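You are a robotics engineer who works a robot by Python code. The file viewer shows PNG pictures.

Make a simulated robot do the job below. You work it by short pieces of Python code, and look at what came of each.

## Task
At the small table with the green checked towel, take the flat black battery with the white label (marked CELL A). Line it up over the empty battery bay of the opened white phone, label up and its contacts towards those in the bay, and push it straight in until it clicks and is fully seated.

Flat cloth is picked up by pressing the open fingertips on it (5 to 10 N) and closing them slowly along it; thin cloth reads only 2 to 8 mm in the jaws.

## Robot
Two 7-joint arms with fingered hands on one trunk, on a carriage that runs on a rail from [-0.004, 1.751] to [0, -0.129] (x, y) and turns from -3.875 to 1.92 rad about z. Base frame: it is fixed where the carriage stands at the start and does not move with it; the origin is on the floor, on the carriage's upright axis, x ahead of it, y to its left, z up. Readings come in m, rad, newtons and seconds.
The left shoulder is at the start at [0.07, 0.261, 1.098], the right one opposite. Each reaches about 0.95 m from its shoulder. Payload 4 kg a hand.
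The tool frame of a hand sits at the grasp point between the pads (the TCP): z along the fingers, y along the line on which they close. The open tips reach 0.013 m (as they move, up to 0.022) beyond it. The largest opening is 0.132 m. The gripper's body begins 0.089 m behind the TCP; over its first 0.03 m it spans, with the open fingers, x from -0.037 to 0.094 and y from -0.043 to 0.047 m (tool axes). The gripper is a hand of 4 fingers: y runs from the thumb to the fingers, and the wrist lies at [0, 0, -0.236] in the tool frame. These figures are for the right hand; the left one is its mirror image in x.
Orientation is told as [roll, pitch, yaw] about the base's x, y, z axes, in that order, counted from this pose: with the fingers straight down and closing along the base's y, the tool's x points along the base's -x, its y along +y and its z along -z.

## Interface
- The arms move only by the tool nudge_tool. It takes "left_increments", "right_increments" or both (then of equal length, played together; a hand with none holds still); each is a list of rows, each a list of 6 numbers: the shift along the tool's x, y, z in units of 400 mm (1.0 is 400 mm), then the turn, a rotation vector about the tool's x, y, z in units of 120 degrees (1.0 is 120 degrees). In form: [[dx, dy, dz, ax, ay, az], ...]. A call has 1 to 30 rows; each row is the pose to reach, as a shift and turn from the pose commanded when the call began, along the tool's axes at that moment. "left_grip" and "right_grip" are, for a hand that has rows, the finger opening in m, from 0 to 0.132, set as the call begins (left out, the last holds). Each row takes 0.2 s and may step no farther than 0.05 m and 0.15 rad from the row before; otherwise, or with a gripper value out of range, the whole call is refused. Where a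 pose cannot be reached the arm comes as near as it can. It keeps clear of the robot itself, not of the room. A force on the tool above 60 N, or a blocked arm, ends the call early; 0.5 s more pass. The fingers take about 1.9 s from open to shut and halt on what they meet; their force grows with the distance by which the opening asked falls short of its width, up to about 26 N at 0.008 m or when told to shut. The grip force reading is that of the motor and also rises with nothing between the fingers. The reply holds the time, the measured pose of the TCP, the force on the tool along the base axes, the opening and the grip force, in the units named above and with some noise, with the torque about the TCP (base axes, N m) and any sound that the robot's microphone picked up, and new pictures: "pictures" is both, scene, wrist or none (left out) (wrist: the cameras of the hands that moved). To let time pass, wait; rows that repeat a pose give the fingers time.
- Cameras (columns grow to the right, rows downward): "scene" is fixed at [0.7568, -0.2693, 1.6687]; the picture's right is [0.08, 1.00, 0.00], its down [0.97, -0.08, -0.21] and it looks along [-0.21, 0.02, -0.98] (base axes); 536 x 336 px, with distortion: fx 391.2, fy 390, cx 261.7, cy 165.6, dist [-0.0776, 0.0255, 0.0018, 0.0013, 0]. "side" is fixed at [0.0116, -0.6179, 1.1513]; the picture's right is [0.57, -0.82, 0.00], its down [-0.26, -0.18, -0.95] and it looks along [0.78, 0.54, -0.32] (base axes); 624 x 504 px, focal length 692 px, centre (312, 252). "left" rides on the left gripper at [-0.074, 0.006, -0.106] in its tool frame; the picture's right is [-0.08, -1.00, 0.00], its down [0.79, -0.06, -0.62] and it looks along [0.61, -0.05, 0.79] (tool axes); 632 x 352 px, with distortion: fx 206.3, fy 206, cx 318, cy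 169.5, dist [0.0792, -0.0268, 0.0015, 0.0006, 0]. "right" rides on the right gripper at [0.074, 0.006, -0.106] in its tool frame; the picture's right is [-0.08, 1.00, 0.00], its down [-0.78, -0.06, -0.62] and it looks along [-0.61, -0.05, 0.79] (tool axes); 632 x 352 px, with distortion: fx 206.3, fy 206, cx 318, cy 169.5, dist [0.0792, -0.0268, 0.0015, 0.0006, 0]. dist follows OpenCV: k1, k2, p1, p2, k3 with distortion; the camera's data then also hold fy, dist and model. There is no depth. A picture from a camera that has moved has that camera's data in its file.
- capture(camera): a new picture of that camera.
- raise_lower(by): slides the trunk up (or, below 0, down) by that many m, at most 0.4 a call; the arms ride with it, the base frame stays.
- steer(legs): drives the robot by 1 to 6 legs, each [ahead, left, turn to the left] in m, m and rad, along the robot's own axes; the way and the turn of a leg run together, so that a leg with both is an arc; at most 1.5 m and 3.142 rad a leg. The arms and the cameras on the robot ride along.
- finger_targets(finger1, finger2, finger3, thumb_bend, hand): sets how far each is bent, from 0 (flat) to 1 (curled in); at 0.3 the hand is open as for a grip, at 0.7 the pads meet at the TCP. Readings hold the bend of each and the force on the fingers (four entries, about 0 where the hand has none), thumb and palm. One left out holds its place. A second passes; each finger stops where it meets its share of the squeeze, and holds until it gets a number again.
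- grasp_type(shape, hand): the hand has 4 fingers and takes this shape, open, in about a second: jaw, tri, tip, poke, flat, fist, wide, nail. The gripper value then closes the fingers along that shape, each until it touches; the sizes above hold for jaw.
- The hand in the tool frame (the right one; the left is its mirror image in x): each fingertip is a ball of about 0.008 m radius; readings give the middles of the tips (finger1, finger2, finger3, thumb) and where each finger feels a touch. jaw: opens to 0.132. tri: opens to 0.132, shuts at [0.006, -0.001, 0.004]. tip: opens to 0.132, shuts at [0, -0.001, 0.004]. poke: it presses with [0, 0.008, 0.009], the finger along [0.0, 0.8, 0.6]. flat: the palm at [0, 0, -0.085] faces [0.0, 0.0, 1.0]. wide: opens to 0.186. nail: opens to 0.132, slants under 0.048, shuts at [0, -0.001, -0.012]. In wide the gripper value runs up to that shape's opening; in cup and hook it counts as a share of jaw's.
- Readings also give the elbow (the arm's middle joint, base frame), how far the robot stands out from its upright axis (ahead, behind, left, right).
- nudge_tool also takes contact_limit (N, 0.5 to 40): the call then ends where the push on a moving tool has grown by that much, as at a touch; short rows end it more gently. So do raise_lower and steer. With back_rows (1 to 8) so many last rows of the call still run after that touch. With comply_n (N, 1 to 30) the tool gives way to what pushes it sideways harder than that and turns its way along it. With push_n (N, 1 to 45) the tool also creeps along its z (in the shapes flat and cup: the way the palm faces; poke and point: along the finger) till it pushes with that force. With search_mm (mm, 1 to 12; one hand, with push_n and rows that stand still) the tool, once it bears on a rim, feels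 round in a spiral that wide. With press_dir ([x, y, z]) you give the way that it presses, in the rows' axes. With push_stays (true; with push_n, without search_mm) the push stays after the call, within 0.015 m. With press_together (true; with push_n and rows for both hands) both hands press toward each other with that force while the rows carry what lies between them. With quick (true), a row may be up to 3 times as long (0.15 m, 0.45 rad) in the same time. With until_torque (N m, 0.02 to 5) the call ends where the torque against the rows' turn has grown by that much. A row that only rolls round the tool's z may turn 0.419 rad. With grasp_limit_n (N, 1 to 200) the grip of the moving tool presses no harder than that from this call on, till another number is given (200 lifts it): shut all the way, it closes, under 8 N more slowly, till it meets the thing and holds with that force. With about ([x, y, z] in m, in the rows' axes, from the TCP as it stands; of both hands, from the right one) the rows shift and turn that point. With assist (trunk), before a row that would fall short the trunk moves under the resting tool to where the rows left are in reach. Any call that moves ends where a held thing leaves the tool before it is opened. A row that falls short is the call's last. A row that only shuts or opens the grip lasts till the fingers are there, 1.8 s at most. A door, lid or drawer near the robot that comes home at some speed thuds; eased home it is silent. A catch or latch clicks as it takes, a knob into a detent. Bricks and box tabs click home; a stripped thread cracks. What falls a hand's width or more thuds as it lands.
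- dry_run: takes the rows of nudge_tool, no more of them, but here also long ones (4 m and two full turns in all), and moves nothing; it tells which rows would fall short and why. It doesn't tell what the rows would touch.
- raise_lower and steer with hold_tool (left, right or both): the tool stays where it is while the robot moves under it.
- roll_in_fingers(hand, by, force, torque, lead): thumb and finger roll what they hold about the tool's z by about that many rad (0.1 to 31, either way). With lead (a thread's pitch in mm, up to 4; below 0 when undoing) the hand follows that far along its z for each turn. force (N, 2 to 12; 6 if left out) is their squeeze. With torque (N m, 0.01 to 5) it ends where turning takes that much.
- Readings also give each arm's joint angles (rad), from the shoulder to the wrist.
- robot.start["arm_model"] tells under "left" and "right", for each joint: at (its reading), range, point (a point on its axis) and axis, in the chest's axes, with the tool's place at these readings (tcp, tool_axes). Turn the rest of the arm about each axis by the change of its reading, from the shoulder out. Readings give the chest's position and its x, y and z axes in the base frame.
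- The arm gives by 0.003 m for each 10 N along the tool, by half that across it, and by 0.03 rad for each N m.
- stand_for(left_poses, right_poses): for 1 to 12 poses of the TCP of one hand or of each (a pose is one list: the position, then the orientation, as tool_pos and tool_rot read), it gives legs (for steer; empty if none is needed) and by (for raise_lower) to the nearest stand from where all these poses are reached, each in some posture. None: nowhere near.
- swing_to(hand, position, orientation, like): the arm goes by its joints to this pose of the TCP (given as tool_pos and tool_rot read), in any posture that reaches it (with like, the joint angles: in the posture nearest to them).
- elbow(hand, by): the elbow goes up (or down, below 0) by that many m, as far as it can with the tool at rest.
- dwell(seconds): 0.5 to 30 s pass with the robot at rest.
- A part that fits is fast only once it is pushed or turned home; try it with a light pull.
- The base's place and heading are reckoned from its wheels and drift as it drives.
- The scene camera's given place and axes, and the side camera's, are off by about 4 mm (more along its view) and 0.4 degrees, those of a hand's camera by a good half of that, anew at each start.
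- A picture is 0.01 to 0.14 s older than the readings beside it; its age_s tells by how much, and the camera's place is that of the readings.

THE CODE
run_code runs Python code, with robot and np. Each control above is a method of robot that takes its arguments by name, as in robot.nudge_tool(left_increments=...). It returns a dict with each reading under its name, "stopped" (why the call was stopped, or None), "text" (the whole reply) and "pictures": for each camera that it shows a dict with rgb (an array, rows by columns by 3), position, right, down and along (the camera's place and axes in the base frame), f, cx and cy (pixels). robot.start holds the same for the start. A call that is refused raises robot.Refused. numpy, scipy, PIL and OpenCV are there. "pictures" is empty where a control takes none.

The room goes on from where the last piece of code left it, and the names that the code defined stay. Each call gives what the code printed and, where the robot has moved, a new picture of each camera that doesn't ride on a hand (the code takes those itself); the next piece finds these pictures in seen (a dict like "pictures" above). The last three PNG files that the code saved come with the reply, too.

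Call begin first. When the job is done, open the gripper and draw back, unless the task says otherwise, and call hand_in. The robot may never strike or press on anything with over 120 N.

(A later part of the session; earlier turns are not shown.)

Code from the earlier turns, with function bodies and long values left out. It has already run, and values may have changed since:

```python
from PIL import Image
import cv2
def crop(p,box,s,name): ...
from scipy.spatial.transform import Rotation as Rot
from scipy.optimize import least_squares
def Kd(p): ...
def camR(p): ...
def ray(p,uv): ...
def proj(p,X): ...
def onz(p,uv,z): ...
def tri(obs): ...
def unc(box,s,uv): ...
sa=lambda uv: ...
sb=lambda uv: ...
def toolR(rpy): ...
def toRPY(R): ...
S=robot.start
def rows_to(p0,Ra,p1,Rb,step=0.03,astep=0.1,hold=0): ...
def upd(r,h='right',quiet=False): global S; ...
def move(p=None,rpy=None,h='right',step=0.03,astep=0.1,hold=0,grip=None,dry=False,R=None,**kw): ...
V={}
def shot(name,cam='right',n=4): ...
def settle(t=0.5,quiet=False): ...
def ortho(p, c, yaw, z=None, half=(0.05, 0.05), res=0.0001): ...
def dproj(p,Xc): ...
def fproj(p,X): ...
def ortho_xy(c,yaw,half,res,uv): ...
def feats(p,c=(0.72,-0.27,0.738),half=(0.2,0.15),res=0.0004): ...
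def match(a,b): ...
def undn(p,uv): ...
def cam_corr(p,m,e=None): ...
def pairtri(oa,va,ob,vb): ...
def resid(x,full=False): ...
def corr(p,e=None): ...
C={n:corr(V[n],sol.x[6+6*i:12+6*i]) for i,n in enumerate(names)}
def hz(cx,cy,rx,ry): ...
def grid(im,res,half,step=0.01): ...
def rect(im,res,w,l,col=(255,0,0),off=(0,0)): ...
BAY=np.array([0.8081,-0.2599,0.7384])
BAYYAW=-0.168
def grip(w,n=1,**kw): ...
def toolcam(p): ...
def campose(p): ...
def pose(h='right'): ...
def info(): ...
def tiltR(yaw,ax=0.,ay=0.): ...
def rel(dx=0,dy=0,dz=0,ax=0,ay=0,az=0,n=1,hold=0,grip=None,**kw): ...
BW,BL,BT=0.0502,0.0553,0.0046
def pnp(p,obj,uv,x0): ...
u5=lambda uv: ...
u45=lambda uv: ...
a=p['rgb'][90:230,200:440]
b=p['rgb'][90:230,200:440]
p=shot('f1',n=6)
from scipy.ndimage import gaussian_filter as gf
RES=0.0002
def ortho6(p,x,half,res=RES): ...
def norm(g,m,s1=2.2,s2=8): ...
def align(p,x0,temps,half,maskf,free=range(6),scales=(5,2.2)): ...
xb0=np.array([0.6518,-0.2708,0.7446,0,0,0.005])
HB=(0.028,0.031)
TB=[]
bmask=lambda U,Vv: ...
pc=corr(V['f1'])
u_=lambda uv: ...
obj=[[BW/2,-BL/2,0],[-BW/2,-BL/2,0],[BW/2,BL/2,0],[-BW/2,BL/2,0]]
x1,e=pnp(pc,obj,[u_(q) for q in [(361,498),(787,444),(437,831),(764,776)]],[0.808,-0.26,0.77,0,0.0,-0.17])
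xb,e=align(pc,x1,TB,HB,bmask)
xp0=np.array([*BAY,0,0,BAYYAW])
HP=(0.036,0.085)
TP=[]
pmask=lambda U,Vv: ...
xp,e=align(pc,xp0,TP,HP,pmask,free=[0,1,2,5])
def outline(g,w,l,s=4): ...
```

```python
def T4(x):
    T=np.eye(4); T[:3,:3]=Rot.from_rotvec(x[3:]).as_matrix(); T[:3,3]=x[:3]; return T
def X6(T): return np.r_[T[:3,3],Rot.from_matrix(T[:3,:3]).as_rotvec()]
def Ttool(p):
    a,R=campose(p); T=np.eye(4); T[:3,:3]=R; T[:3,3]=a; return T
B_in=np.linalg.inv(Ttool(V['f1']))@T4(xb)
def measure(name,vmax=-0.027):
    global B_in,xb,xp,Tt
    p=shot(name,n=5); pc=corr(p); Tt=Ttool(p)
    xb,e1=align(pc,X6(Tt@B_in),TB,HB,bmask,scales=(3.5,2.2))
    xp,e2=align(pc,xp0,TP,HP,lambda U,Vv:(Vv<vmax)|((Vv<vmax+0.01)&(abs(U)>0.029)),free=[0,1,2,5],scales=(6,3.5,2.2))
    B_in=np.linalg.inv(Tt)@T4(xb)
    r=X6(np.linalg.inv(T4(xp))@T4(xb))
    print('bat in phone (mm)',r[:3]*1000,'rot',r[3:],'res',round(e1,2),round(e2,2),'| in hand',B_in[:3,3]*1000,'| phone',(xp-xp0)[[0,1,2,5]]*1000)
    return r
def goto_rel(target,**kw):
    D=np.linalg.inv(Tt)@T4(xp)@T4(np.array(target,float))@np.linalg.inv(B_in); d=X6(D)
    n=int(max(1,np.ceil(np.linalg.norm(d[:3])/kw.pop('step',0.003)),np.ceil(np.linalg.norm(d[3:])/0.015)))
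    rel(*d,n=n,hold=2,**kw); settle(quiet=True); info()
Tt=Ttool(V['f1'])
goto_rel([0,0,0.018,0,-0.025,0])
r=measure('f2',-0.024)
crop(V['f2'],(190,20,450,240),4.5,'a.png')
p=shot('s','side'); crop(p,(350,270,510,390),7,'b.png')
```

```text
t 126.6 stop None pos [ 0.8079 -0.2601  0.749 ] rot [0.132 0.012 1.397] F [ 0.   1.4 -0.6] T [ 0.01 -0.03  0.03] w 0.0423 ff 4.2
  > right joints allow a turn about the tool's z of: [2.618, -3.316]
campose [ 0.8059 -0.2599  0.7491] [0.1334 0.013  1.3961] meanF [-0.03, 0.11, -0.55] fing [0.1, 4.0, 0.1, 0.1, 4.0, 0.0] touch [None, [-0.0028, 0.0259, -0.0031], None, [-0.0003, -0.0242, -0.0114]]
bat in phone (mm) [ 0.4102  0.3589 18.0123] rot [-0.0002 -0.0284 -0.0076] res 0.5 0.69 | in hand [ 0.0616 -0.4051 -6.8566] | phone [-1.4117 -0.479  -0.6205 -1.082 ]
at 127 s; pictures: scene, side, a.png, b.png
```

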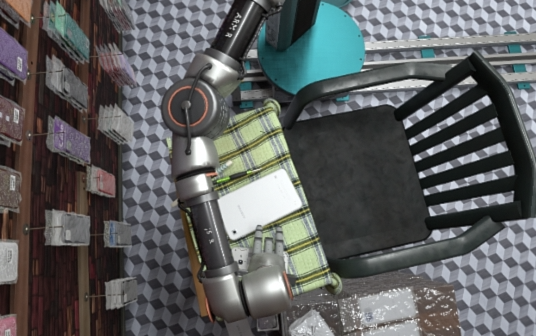

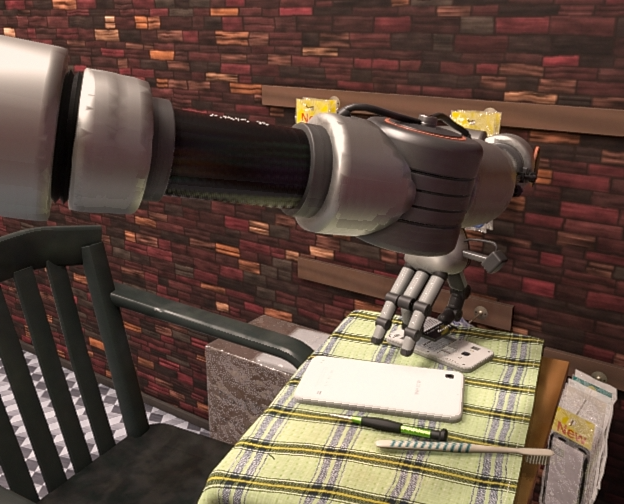

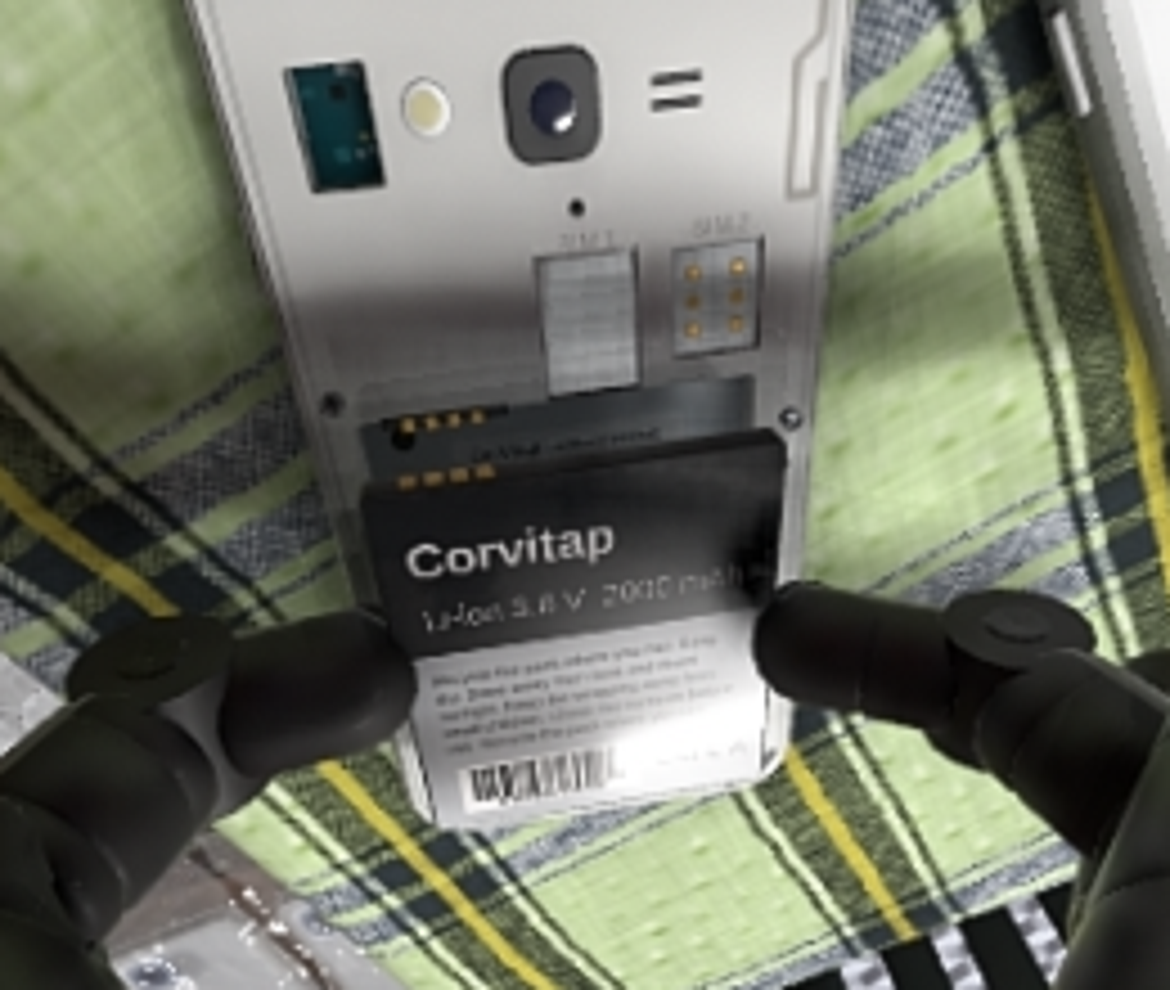

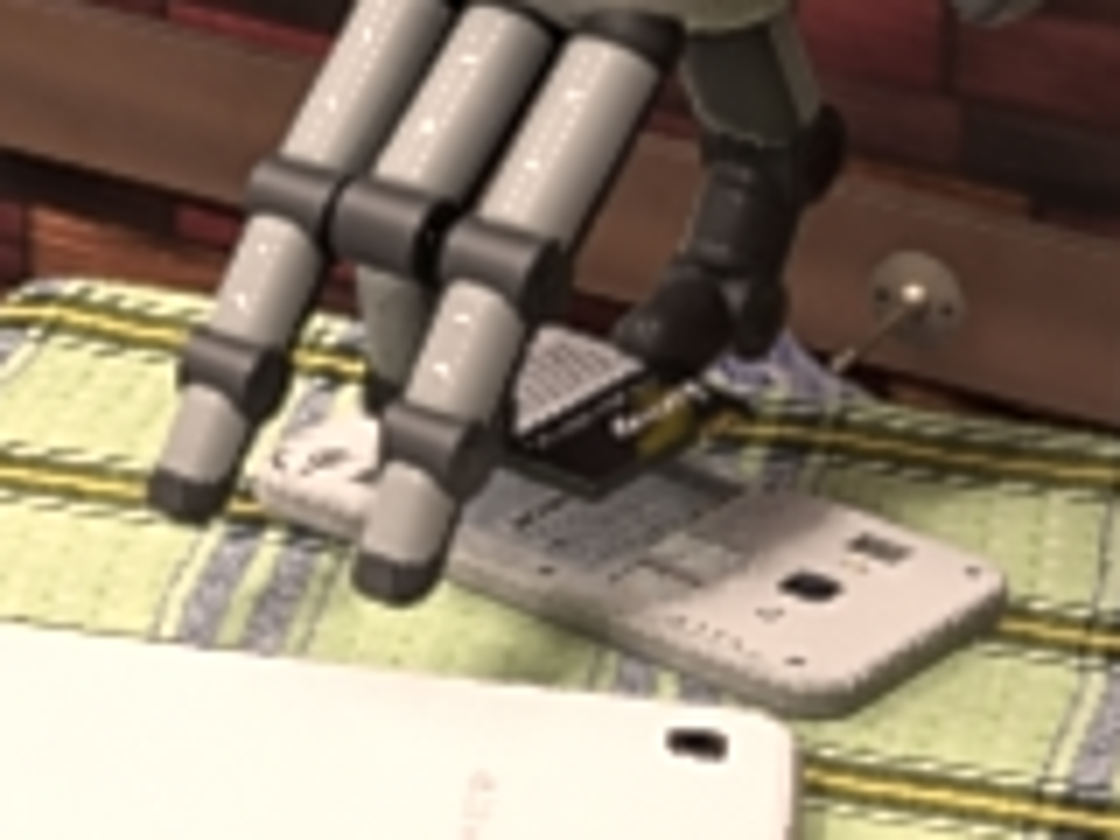

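```python
goto_rel([0,0,0.0125,0,-0.028,0])
r=measure('f3',-0.027)
goto_rel([0,0,0.005,0,-0.028,0],step=0.0005,contact_limit=1.5)
r=measure('f4',-0.028)
crop(V['f4'],(190,20,450,240),4.5,'a.png')
p=shot('s','side'); crop(p,(350,270,510,390),7,'b.png')
```

```text
t 128.0 stop None pos [ 0.8067 -0.2603  0.7448] rot [0.135 0.013 1.406] F [-0.3 -0.4  0. ] T [-0.04  0.03 -0.01] w 0.0423 ff 4.7
  > right joints allow a turn about the tool's z of: [2.618, -3.316]
campose [ 0.8072 -0.2598  0.7435] [0.1345 0.0127 1.404 ] meanF [0.13, -0.16, -0.03] fing [0.0, 4.1, 0.0, 0.0, 4.1, 0.1] touch [None, [-0.003, 0.0258, -0.0034], None, [-0.0004, -0.0246, -0.0103]]
bat in phone (mm) [-0.0391 -0.5857 12.6035] rot [-0.     -0.0266  0.0018] res 0.51 0.67 | in hand [ 0.075  -0.3992 -6.8756] | phone [ 0.5061  0.4496 -0.7644 -2.227 ]
t 131.2 stop stopped in row 11 (right hand): the force on the tool changed by as much as was asked; the commanded pose now lies on the row's line, as far along as the tool got pos [ 0.8063 -0.2585  0.7405] rot [0.135 0.013 1.406] F [0.3 0.4 1.3] T [-0.02 -0.03  0.  ] w 0.0424 ff 5.3
  > right joints allow a turn about the tool's z of: [2.618, -3.316]
  > stopped in row 11 (right hand): the force on the tool changed by as much as was asked; the commanded pose now lies on the row's line, as far along as the tool got
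campose [ 0.8062 -0.2592  0.7386] [0.1348 0.0126 1.4049] meanF [0.21, 0.2, 0.3] fing [0.0, 4.2, 0.0, 0.0, 4.7, 0.1] touch [None, [-0.0022, 0.026, -0.0023], None, [0.0012, -0.0252, -0.01]]
bat in phone (mm) [-0.1422  0.2945  8.2802] rot [ 0.0024 -0.034   0.0006] res 0.52 0.63 | in hand [ 0.0393 -0.257  -6.9258] | phone [-0.6548  0.239  -1.2653 -0.1415]
at 132 s; pictures: scene, side, a.png, b.png
```

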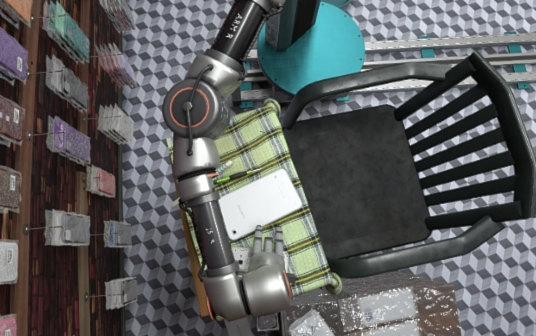

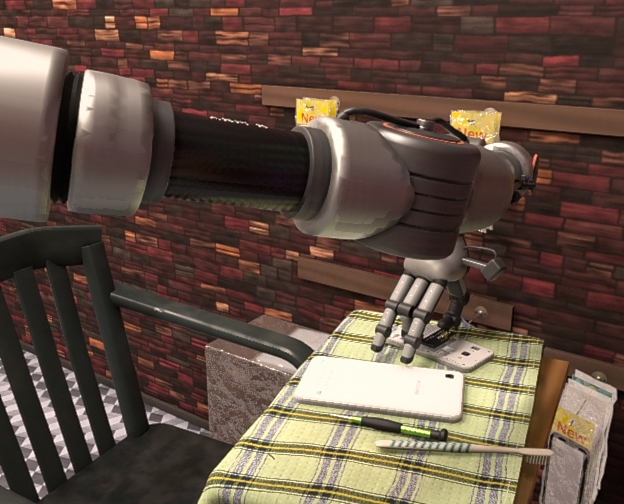

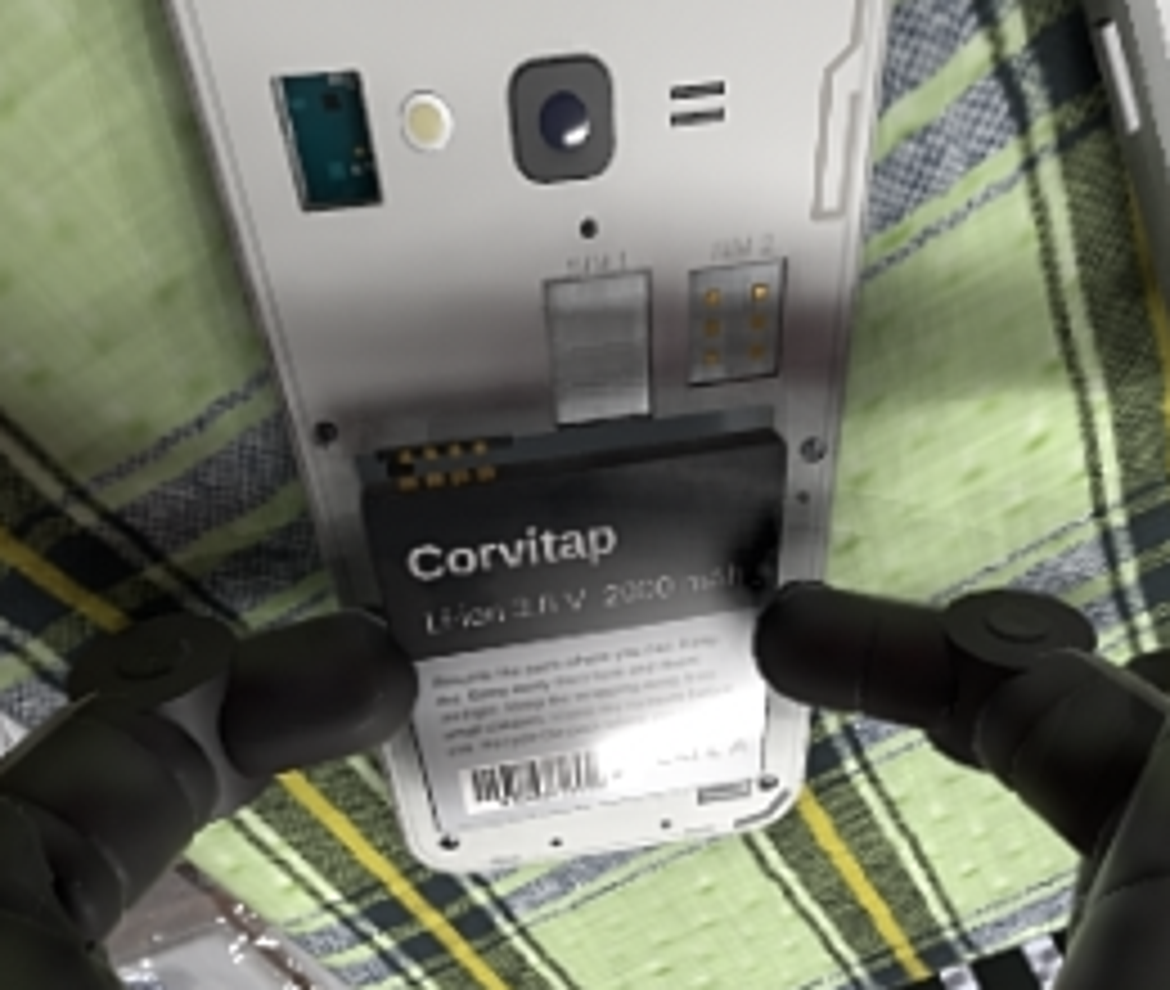

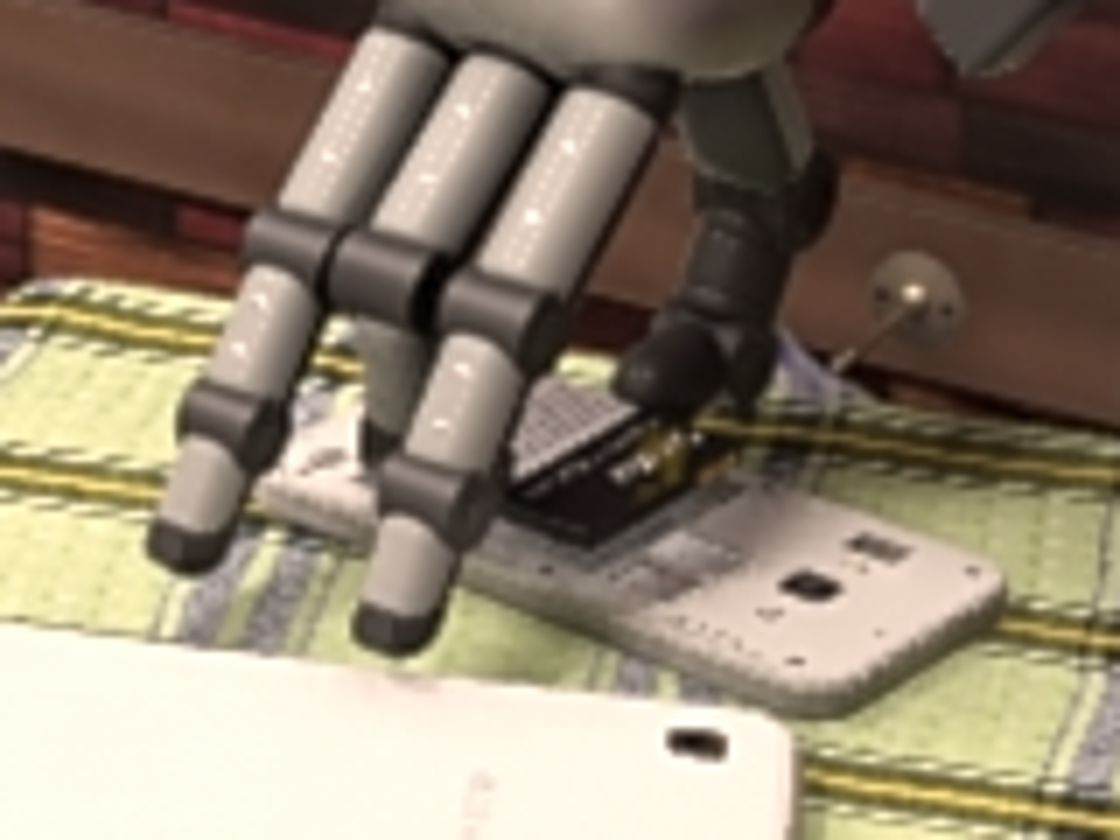

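```python
p_,R_=pose(); d=R_.T@np.array([0,0,0.001])
rel(*d,n=1,hold=4,grip=0.050); info()
p=shot('g1'); crop(p,(190,20,450,240),4.5,'a.png')
p=shot('s','side'); crop(p,(350,270,510,390),7,'b.png')
```

```text
t 133.2 stop None pos [ 0.8083 -0.2593  0.7412] rot [0.133 0.012 1.404] F [-0.2  0.3  0.8] T [-0.01 -0.02  0.01] w 0.0502 ff 0.1
  > right joints allow a turn about the tool's z of: [2.618, -3.316]
campose [ 0.8066 -0.2596  0.7409] [0.1342 0.0117 1.4036] meanF [-0.08, 0.13, -0.04] fing [0.0, 0.0, 0.0, 0.0, 1.0, 0.1] touch [None, None, None, [-0.001, -0.0331, -0.0023]]
at 133 s; pictures: scene, side, a.png, b.png
```

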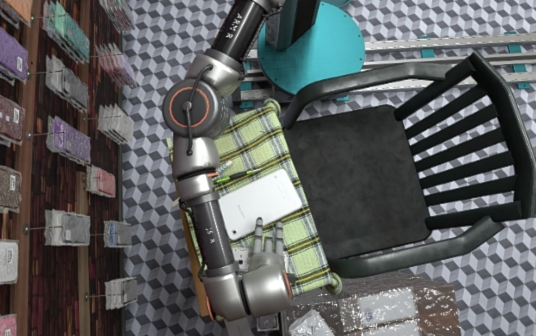

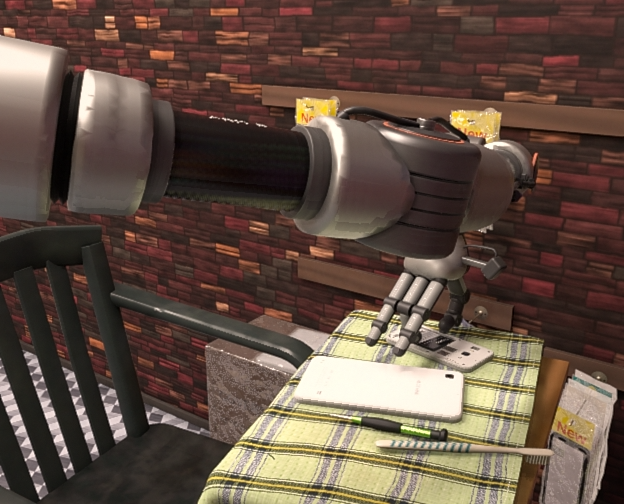

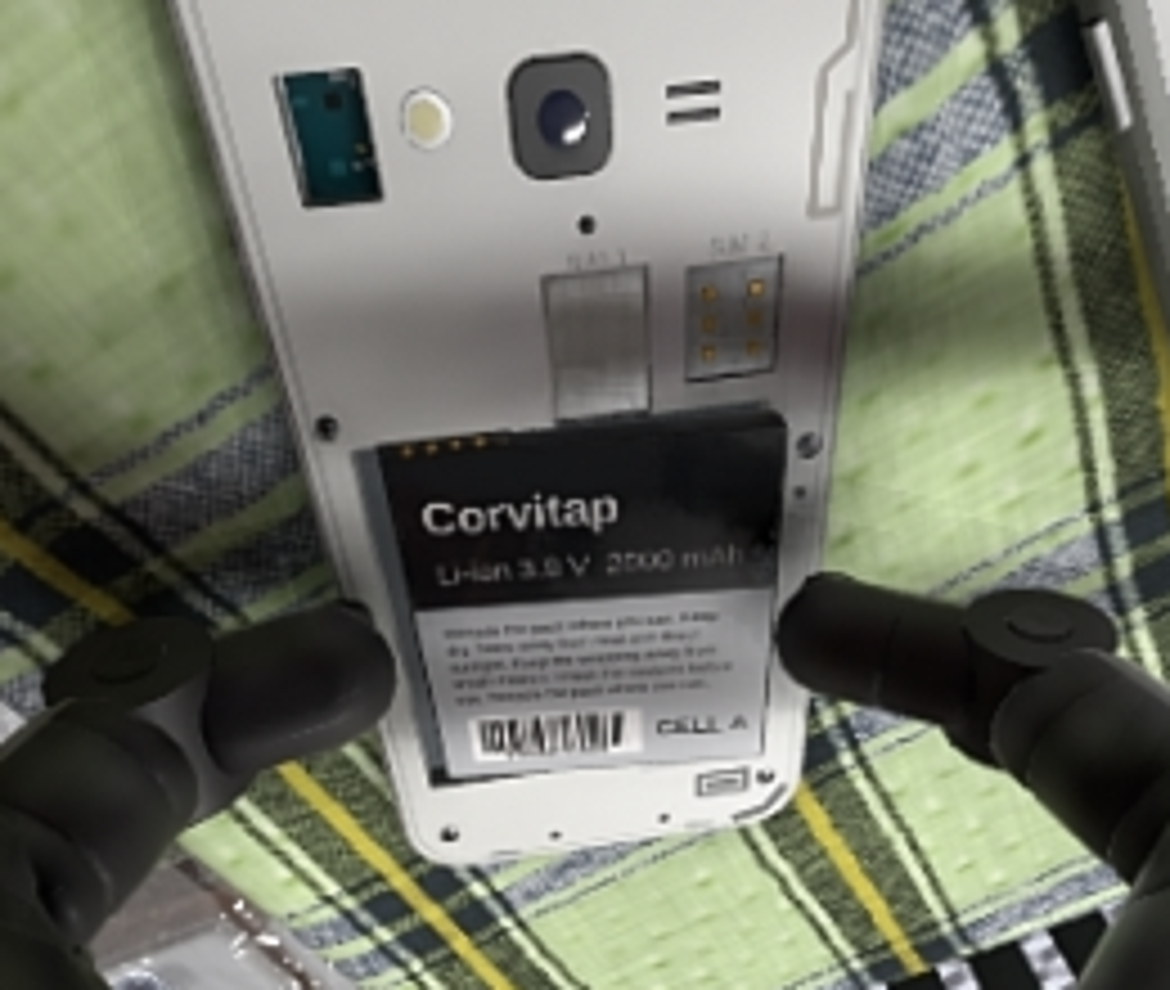

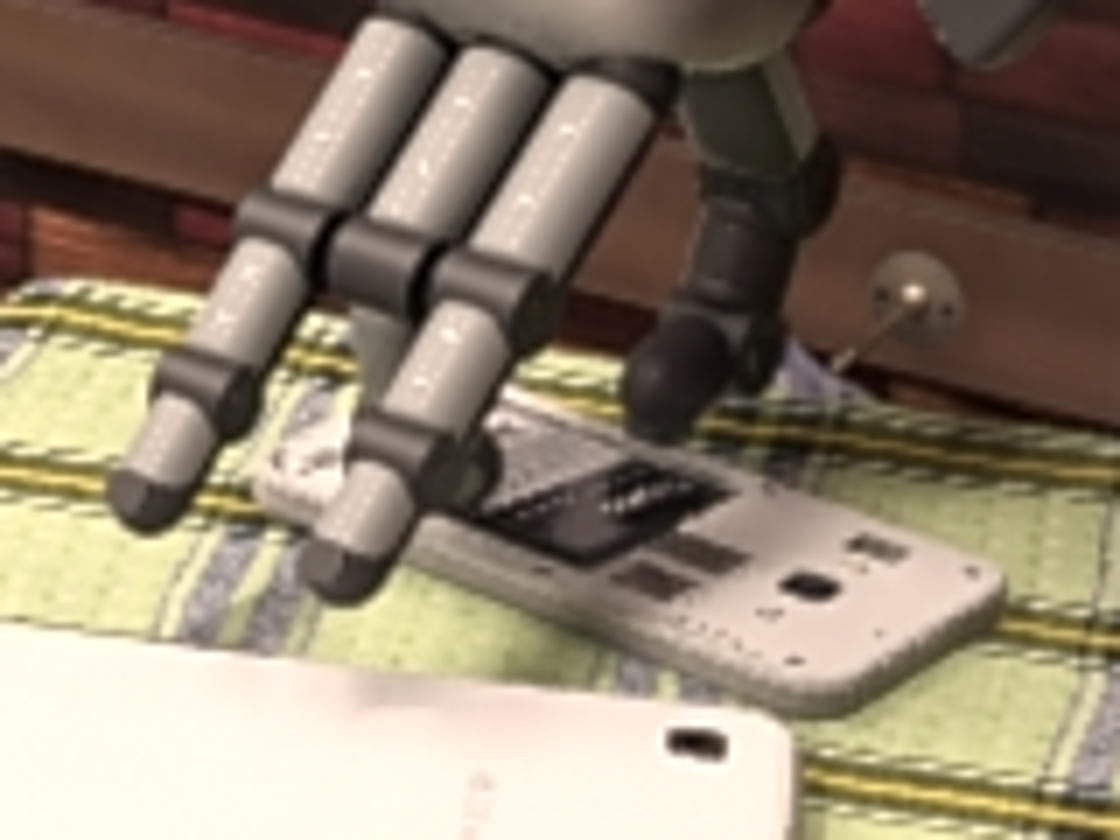

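```python
def measure2(name,guess,vmax=-0.030,new=True,bm=None):
    global xb,xp,Tt
    p=shot(name,n=5) if new else V[name]; pc=corr(p); Tt=Ttool(p)
    xp,e2=align(pc,xp0,TP,HP,lambda U,Vv:(Vv<vmax)|(Vv>0.031),free=[0,1,2,5],scales=(8,3.5,2.2))
    xb,e1=align(pc,X6(T4(xp)@T4(np.array(guess,float))),TB,HB,bm or bmask,scales=(6,3.5,2.2))
    r=X6(np.linalg.inv(T4(xp))@T4(xb))
    cs=np.array([[BW/2,-BL/2,0,1],[-BW/2,-BL/2,0,1],[BW/2,BL/2,0,1],[-BW/2,BL/2,0,1]])@T4(r).T
    print('bat in phone (mm)',r[:3]*1000,'rot',r[3:],'res',round(e1,2),round(e2,2),'| phone',(xp-xp0)[[0,1,2,5]]*1000); print(cs[:,:3]*1000)
    print('tool in phone',(np.linalg.inv(T4(xp))@Tt)[:3,3]*1000)
    return r
r=measure2('g1',[-0.0015,0,0.003,0,0.06,0],new=False)
Tpt=np.linalg.inv(T4(xp))@Tt
print('tips in phone',(np.c_[np.array(S['right_fingertips']),np.ones(4)]@Tpt.T)[:,:3]*1000)
g=ortho(corr(V['g1']),xp[:3],xp[5],half=(0.045,0.045),res=0.0001); Image.fromarray(rect((255*(g/255.)**0.6).astype(np.uint8),0.0001,0.0522,0.0575)).save('a.png')
```

```text
bat in phone (mm) [-1.5956  0.3997  1.5932] rot [ 0.0048  0.1118 -0.0022] res 0.4 0.49 | phone [-0.3723 -0.2054 -0.3859 -0.2744]
[[ 23.2804 -27.2976  -1.3347]
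 [-26.6061 -27.2022   4.2654]
 [ 23.4149  28.0016  -1.079 ]
 [-26.4717  28.097    4.5211]]
tool in phone [-1.242   0.2809  2.9315]
tips in phone [[-99.7015 -22.6498  26.3849]
 [-32.0743   0.2013  15.9751]
 [-98.3571  23.138   24.9532]
 [ 33.771    0.5881   8.8982]]
at 133 s; pictures: a.png
```

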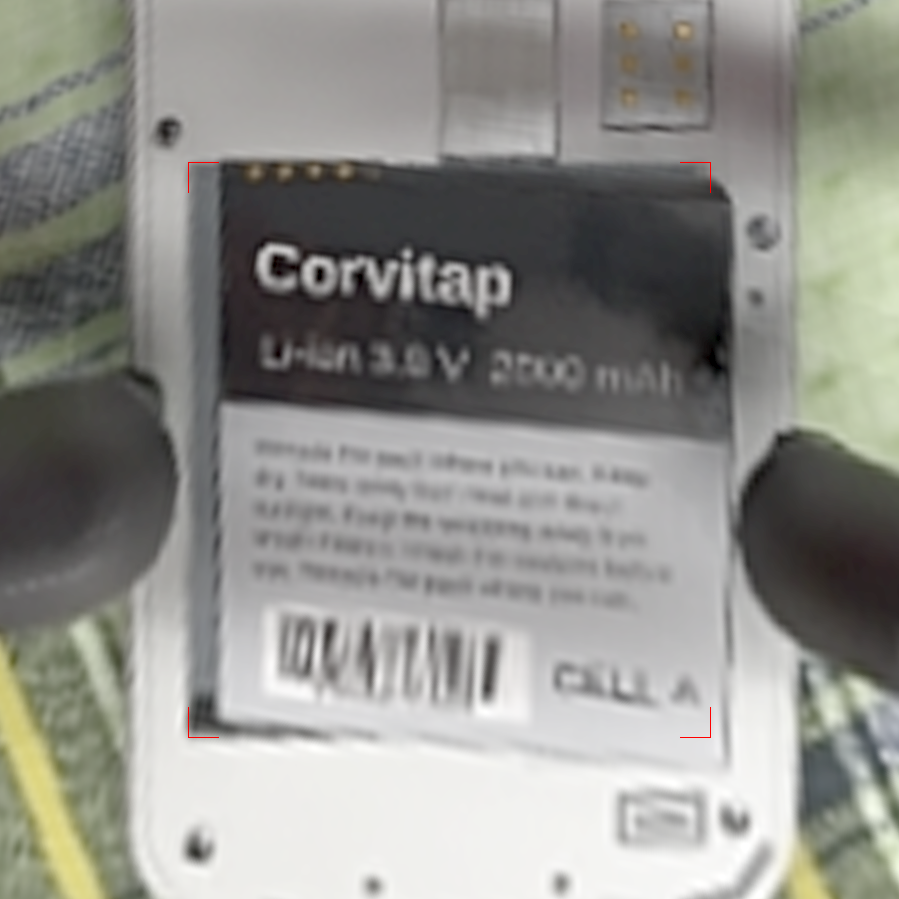

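```python
p_,R_=pose()
move(p_+[0,0,0.016],step=0.004,hold=1)
grip(0.060)
def tool_goal(tip_tool,tip_phone,ax=0.0):
    Rw=tiltR(np.pi/2+xp[5],ax); w=(T4(xp)@np.r_[tip_phone,1])[:3]
    return w-Rw@np.array(tip_tool),Rw
def goto_tool(pw,Rw,step=0.003,**kw):
    # relative to the pose at the last measurement
    Tg=np.eye(4); Tg[:3,:3]=Rw; Tg[:3,3]=pw; d=X6(np.linalg.inv(Tt)@Tg)
    n=int(max(1,np.ceil(np.linalg.norm(d[:3])/step),np.ceil(np.linalg.norm(d[3:])/0.03)))
    rel(*d,n=n,hold=2,**kw); settle(quiet=True); info()
f2=[0.0,0.0381,-0.0032]
pw,Rw=tool_goal(f2,[-0.0355,0,0.018],-0.01); move(pw,R=Rw,step=0.004,astep=0.03,hold=2); settle(quiet=True)
r=measure2('g2',r)
def tips():
    Tpt=np.linalg.inv(T4(xp))@Tt; print('tips in phone',(np.c_[np.array(S['right_fingertips']),np.ones(4)]@Tpt.T)[:,:3]*1000)
tips(); print(np.array(S['right_fingertips']))
crop(V['g2'],(190,20,450,240),4.5,'a.png')
```

```text
t 134.6 stop None pos [ 0.806  -0.2598  0.7571] rot [0.134 0.012 1.405] F [-0.2  1.   0.2] T [-0.02 -0.02 -0.02] w 0.0509 ff 0.1
  > right joints allow a turn about the tool's z of: [2.618, -3.316]
t 135.7 stop None pos [ 0.8061 -0.2599  0.7572] rot [0.134 0.012 1.405] F [ 0.4  0.2 -1. ] T [ 0.03  0.01 -0.01] w 0.0602 ff 0.0
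  > right joints allow a turn about the tool's z of: [2.618, -3.316]
t 137.2 stop None pos [ 0.812  -0.2585  0.7536] rot [ 0.012 -0.002  1.403] F [0.6 0.1 1.3] T [-0.01 -0.02 -0.02] w 0.0599 ff 0.1
  > right joints allow a turn about the tool's z of: [2.443, -3.316]
bat in phone (mm) [-1.6167  0.1881  1.9973] rot [ 0.002  0.103 -0.003] res 0.4 0.43 | phone [-0.8741  0.274  -1.1306  0.4765]
[[ 23.266  -27.5331  -0.6339]
 [-26.668  -27.3903   4.5254]
 [ 23.4347  27.7666  -0.5309]
 [-26.4993  27.9093   4.6285]]
tool in phone [ 2.4671  1.2424 14.415 ]
tips in phone [[-100.6625  -21.997    27.4627]
 [ -36.3902    1.2306   17.8401]
 [-100.5752   24.0039   27.0533]
 [  42.4297    0.8388   18.7749]]
[[ 0.0232  0.1033 -0.0117]
 [ 0.      0.0389 -0.0029]
 [-0.0228  0.1032 -0.0112]
 [ 0.0004 -0.0399 -0.0049]]
at 138 s; pictures: scene, side, a.png
```

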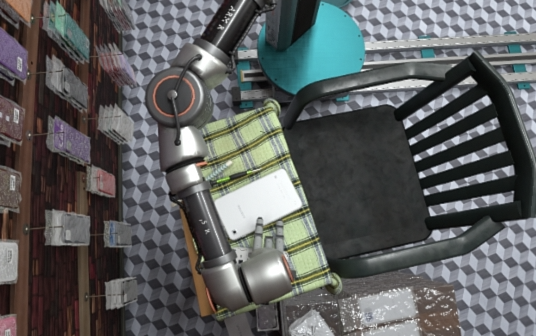

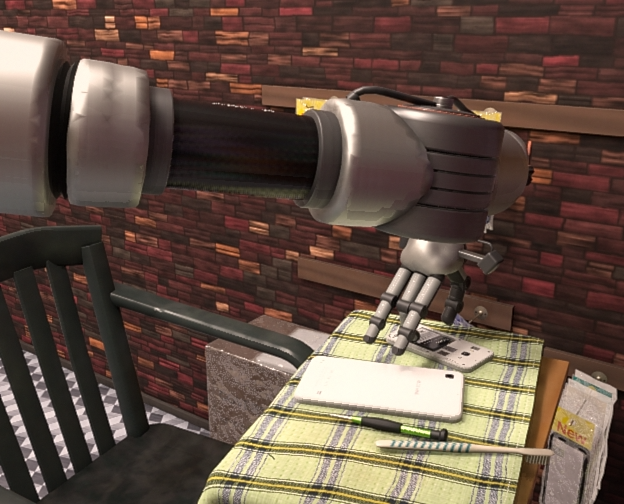

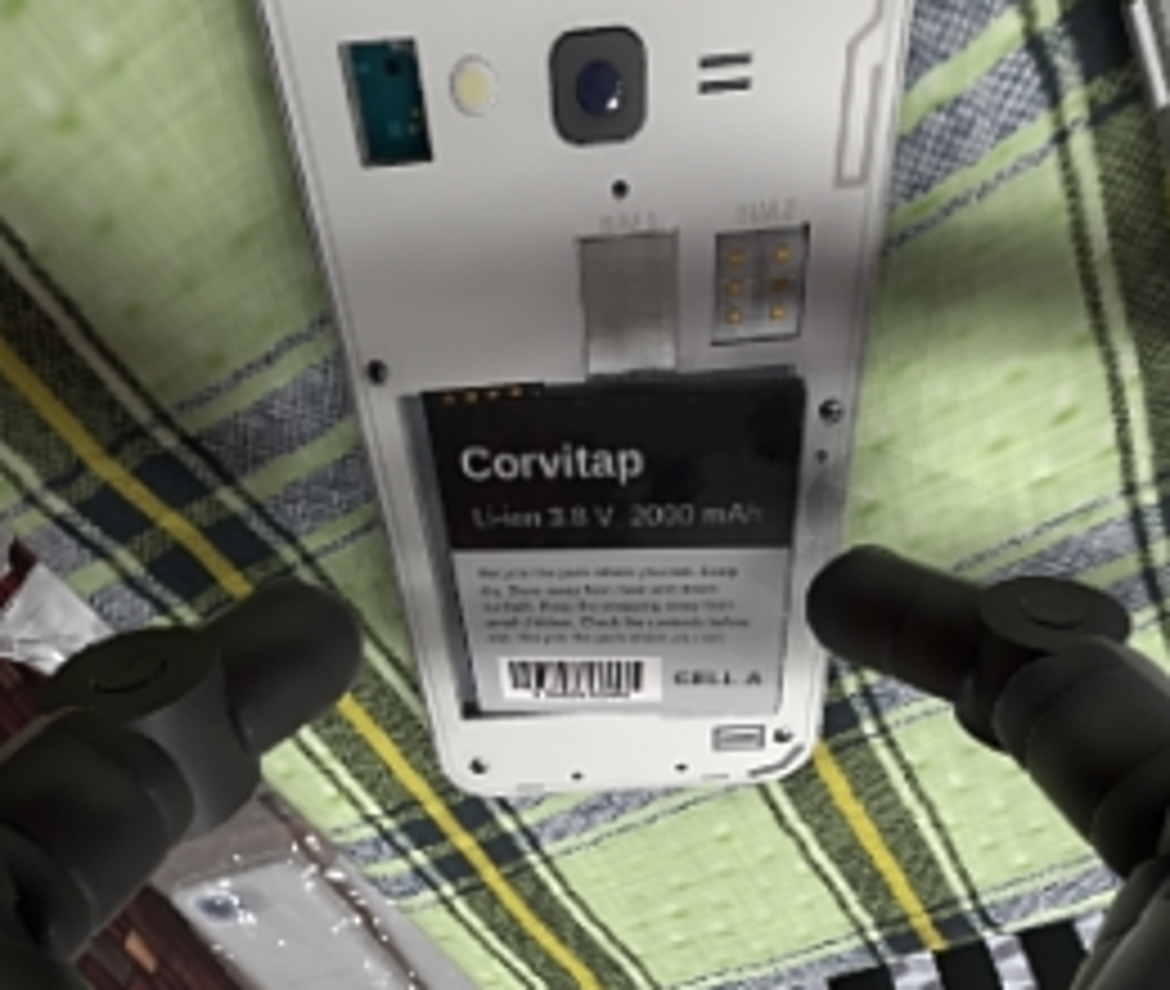

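```python
rel(dz=0.0082,dy=-0.0005,n=12,hold=2,contact_limit=1.5); settle(quiet=True); info()
r=measure2('g3',r); tips()
rel(dy=-0.0045,n=9,hold=2,contact_limit=2.0); settle(quiet=True); info()
r=measure2('g4',r); tips()
crop(V['g4'],(190,20,450,240),4.5,'a.png')
```

```text
t 141.0 stop stopped in row 14 (right hand): the force on the tool changed by as much as was asked; the commanded pose now lies on the row's line, as far along as the tool got pos [ 0.8098 -0.2587  0.7443] rot [ 0.015 -0.005  1.402] F [-0.8 -0.5  0.2] T [ 0.    0.02 -0.02] w 0.0597 ff 0.1
  > right joints allow a turn about the tool's z of: [2.443, -3.316]
  > stopped in row 14 (right hand): the force on the tool changed by as much as was asked; the commanded pose now lies on the row's line, as far along as the tool got
campose [ 0.8107 -0.2602  0.7431] [ 0.0135 -0.0017  1.4046] meanF [-0.19, 0.05, 0.51] fing [0.1, 0.4, 0.0, 0.0, 0.1, 0.0] touch [None, [0.0015, 0.0366, 0.0064], None, None]
bat in phone (mm) [-1.6468  0.0441  2.1953] rot [ 0.0023  0.1054 -0.0012] res 0.41 0.42 | phone [ 0.2367  0.0377 -1.9552  2.6015]
[[ 23.2783 -27.632   -0.5073]
 [-26.6432 -27.5796   4.7723]
 [ 23.3497  27.6678  -0.3817]
 [-26.5719  27.7202   4.898 ]]
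tool in phone [2.3656 0.0321 6.6202]
tips in phone [[-100.7856  -23.1089   19.6717]
 [ -36.4917    0.0569   10.0445]
 [-100.6559   22.8918   19.2504]
 [  42.3278   -0.4072   10.9811]]
t 143.9 stop None pos [ 0.816  -0.2618  0.7456] rot [ 0.015 -0.005  1.402] F [-0.1 -0.3  0. ] T [-0.03  0.    0.  ] w 0.0599 ff 0.1
  > right joints allow a turn about the tool's z of: [2.443, -3.316]
campose [ 0.8166 -0.2612  0.7448] [ 0.0121 -0.0024  1.4038] meanF [-0.03, 0.24, 0.06] fing [0.1, 0.1, 0.0, 0.0, 0.0, 0.0] touch None
bat in phone (mm) [-0.336  -0.1642 -0.2211] rot [-0.0022  0.0032  0.0074] res 0.42 0.46 | phone [ 1.0061  0.2637 -0.5151  3.0002]
[[ 24.9677 -27.6279  -0.2425]
 [-25.2307 -27.9989  -0.079 ]
 [ 24.5586  27.6705  -0.3631]
 [-25.6397  27.2995  -0.1996]]
tool in phone [ 7.634  -0.3023  6.9351]
tips in phone [[-95.5626 -23.3276  19.8313]
 [-31.2279  -0.2329  10.3066]
 [-95.377   22.6732  19.4404]
 [ 47.5896  -0.7926  11.3499]]
at 144 s; pictures: scene, side, a.png
```

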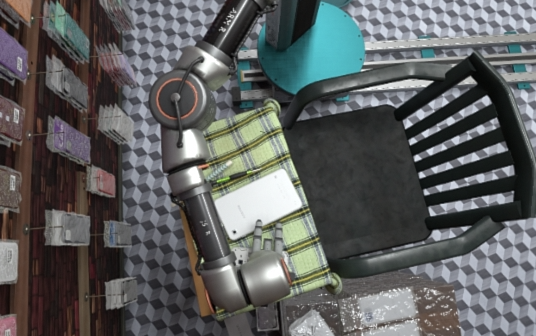

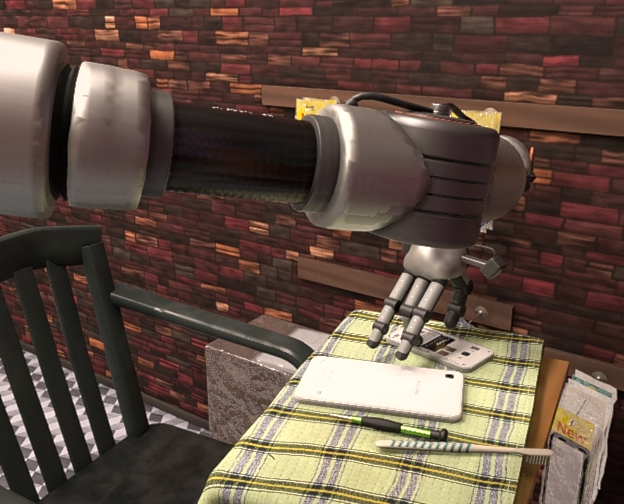

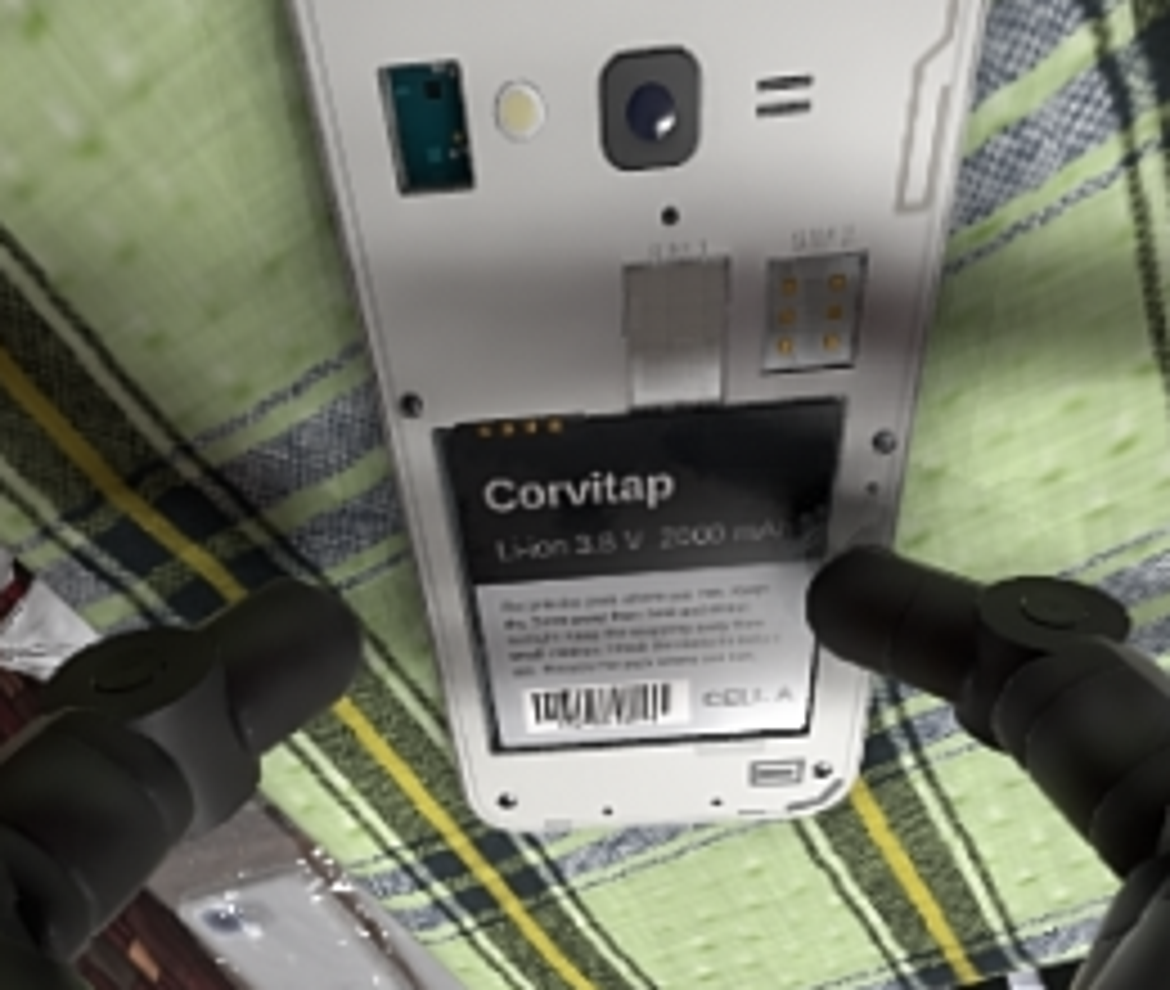

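```python
p_,R_=pose()
move(p_+[0,0,0.05],step=0.008,hold=1)
rr=upd(robot.grasp_type(shape='poke',hand='right')); settle(); print(np.array(S['right_fingertips']),S['right_bend'])
p=shot('h0'); crop(p,(0,0,632,352),2,'a.png')
p=shot('s','side'); crop(p,(330,200,530,390),5,'b.png')
```

```text
t 146.2 stop None pos [ 0.8156 -0.2613  0.794 ] rot [ 0.012 -0.002  1.404] F [-0.7  0.  -0.2] T [-0.02  0.03 -0.03] w 0.0599 ff 0.0
  > right joints allow a turn about the tool's z of: [2.443, -3.316]
t 147.8 stop None pos [ 0.8156 -0.2612  0.794 ] rot [ 0.014 -0.004  1.403] F [-0.4 -0.5 -0.4] T [-0.03 -0.06 -0.01] w 0.0002 ff 0.0
t 148.3 stop None pos [ 0.8156 -0.2612  0.794 ] rot [ 0.014 -0.004  1.403] F [0.7 0.2 0.3] T [0.   0.01 0.01] w 0.0002 ff 0.1
[[ 0.0226  0.0115 -0.0335]
 [ 0.0003  0.0107 -0.0331]
 [-0.0237  0.0116 -0.0334]
 [ 0.0001  0.0006  0.0035]] [0.81, 0.81, 0.8, 0.34]
at 148 s; pictures: scene, side, a.png, b.png
```

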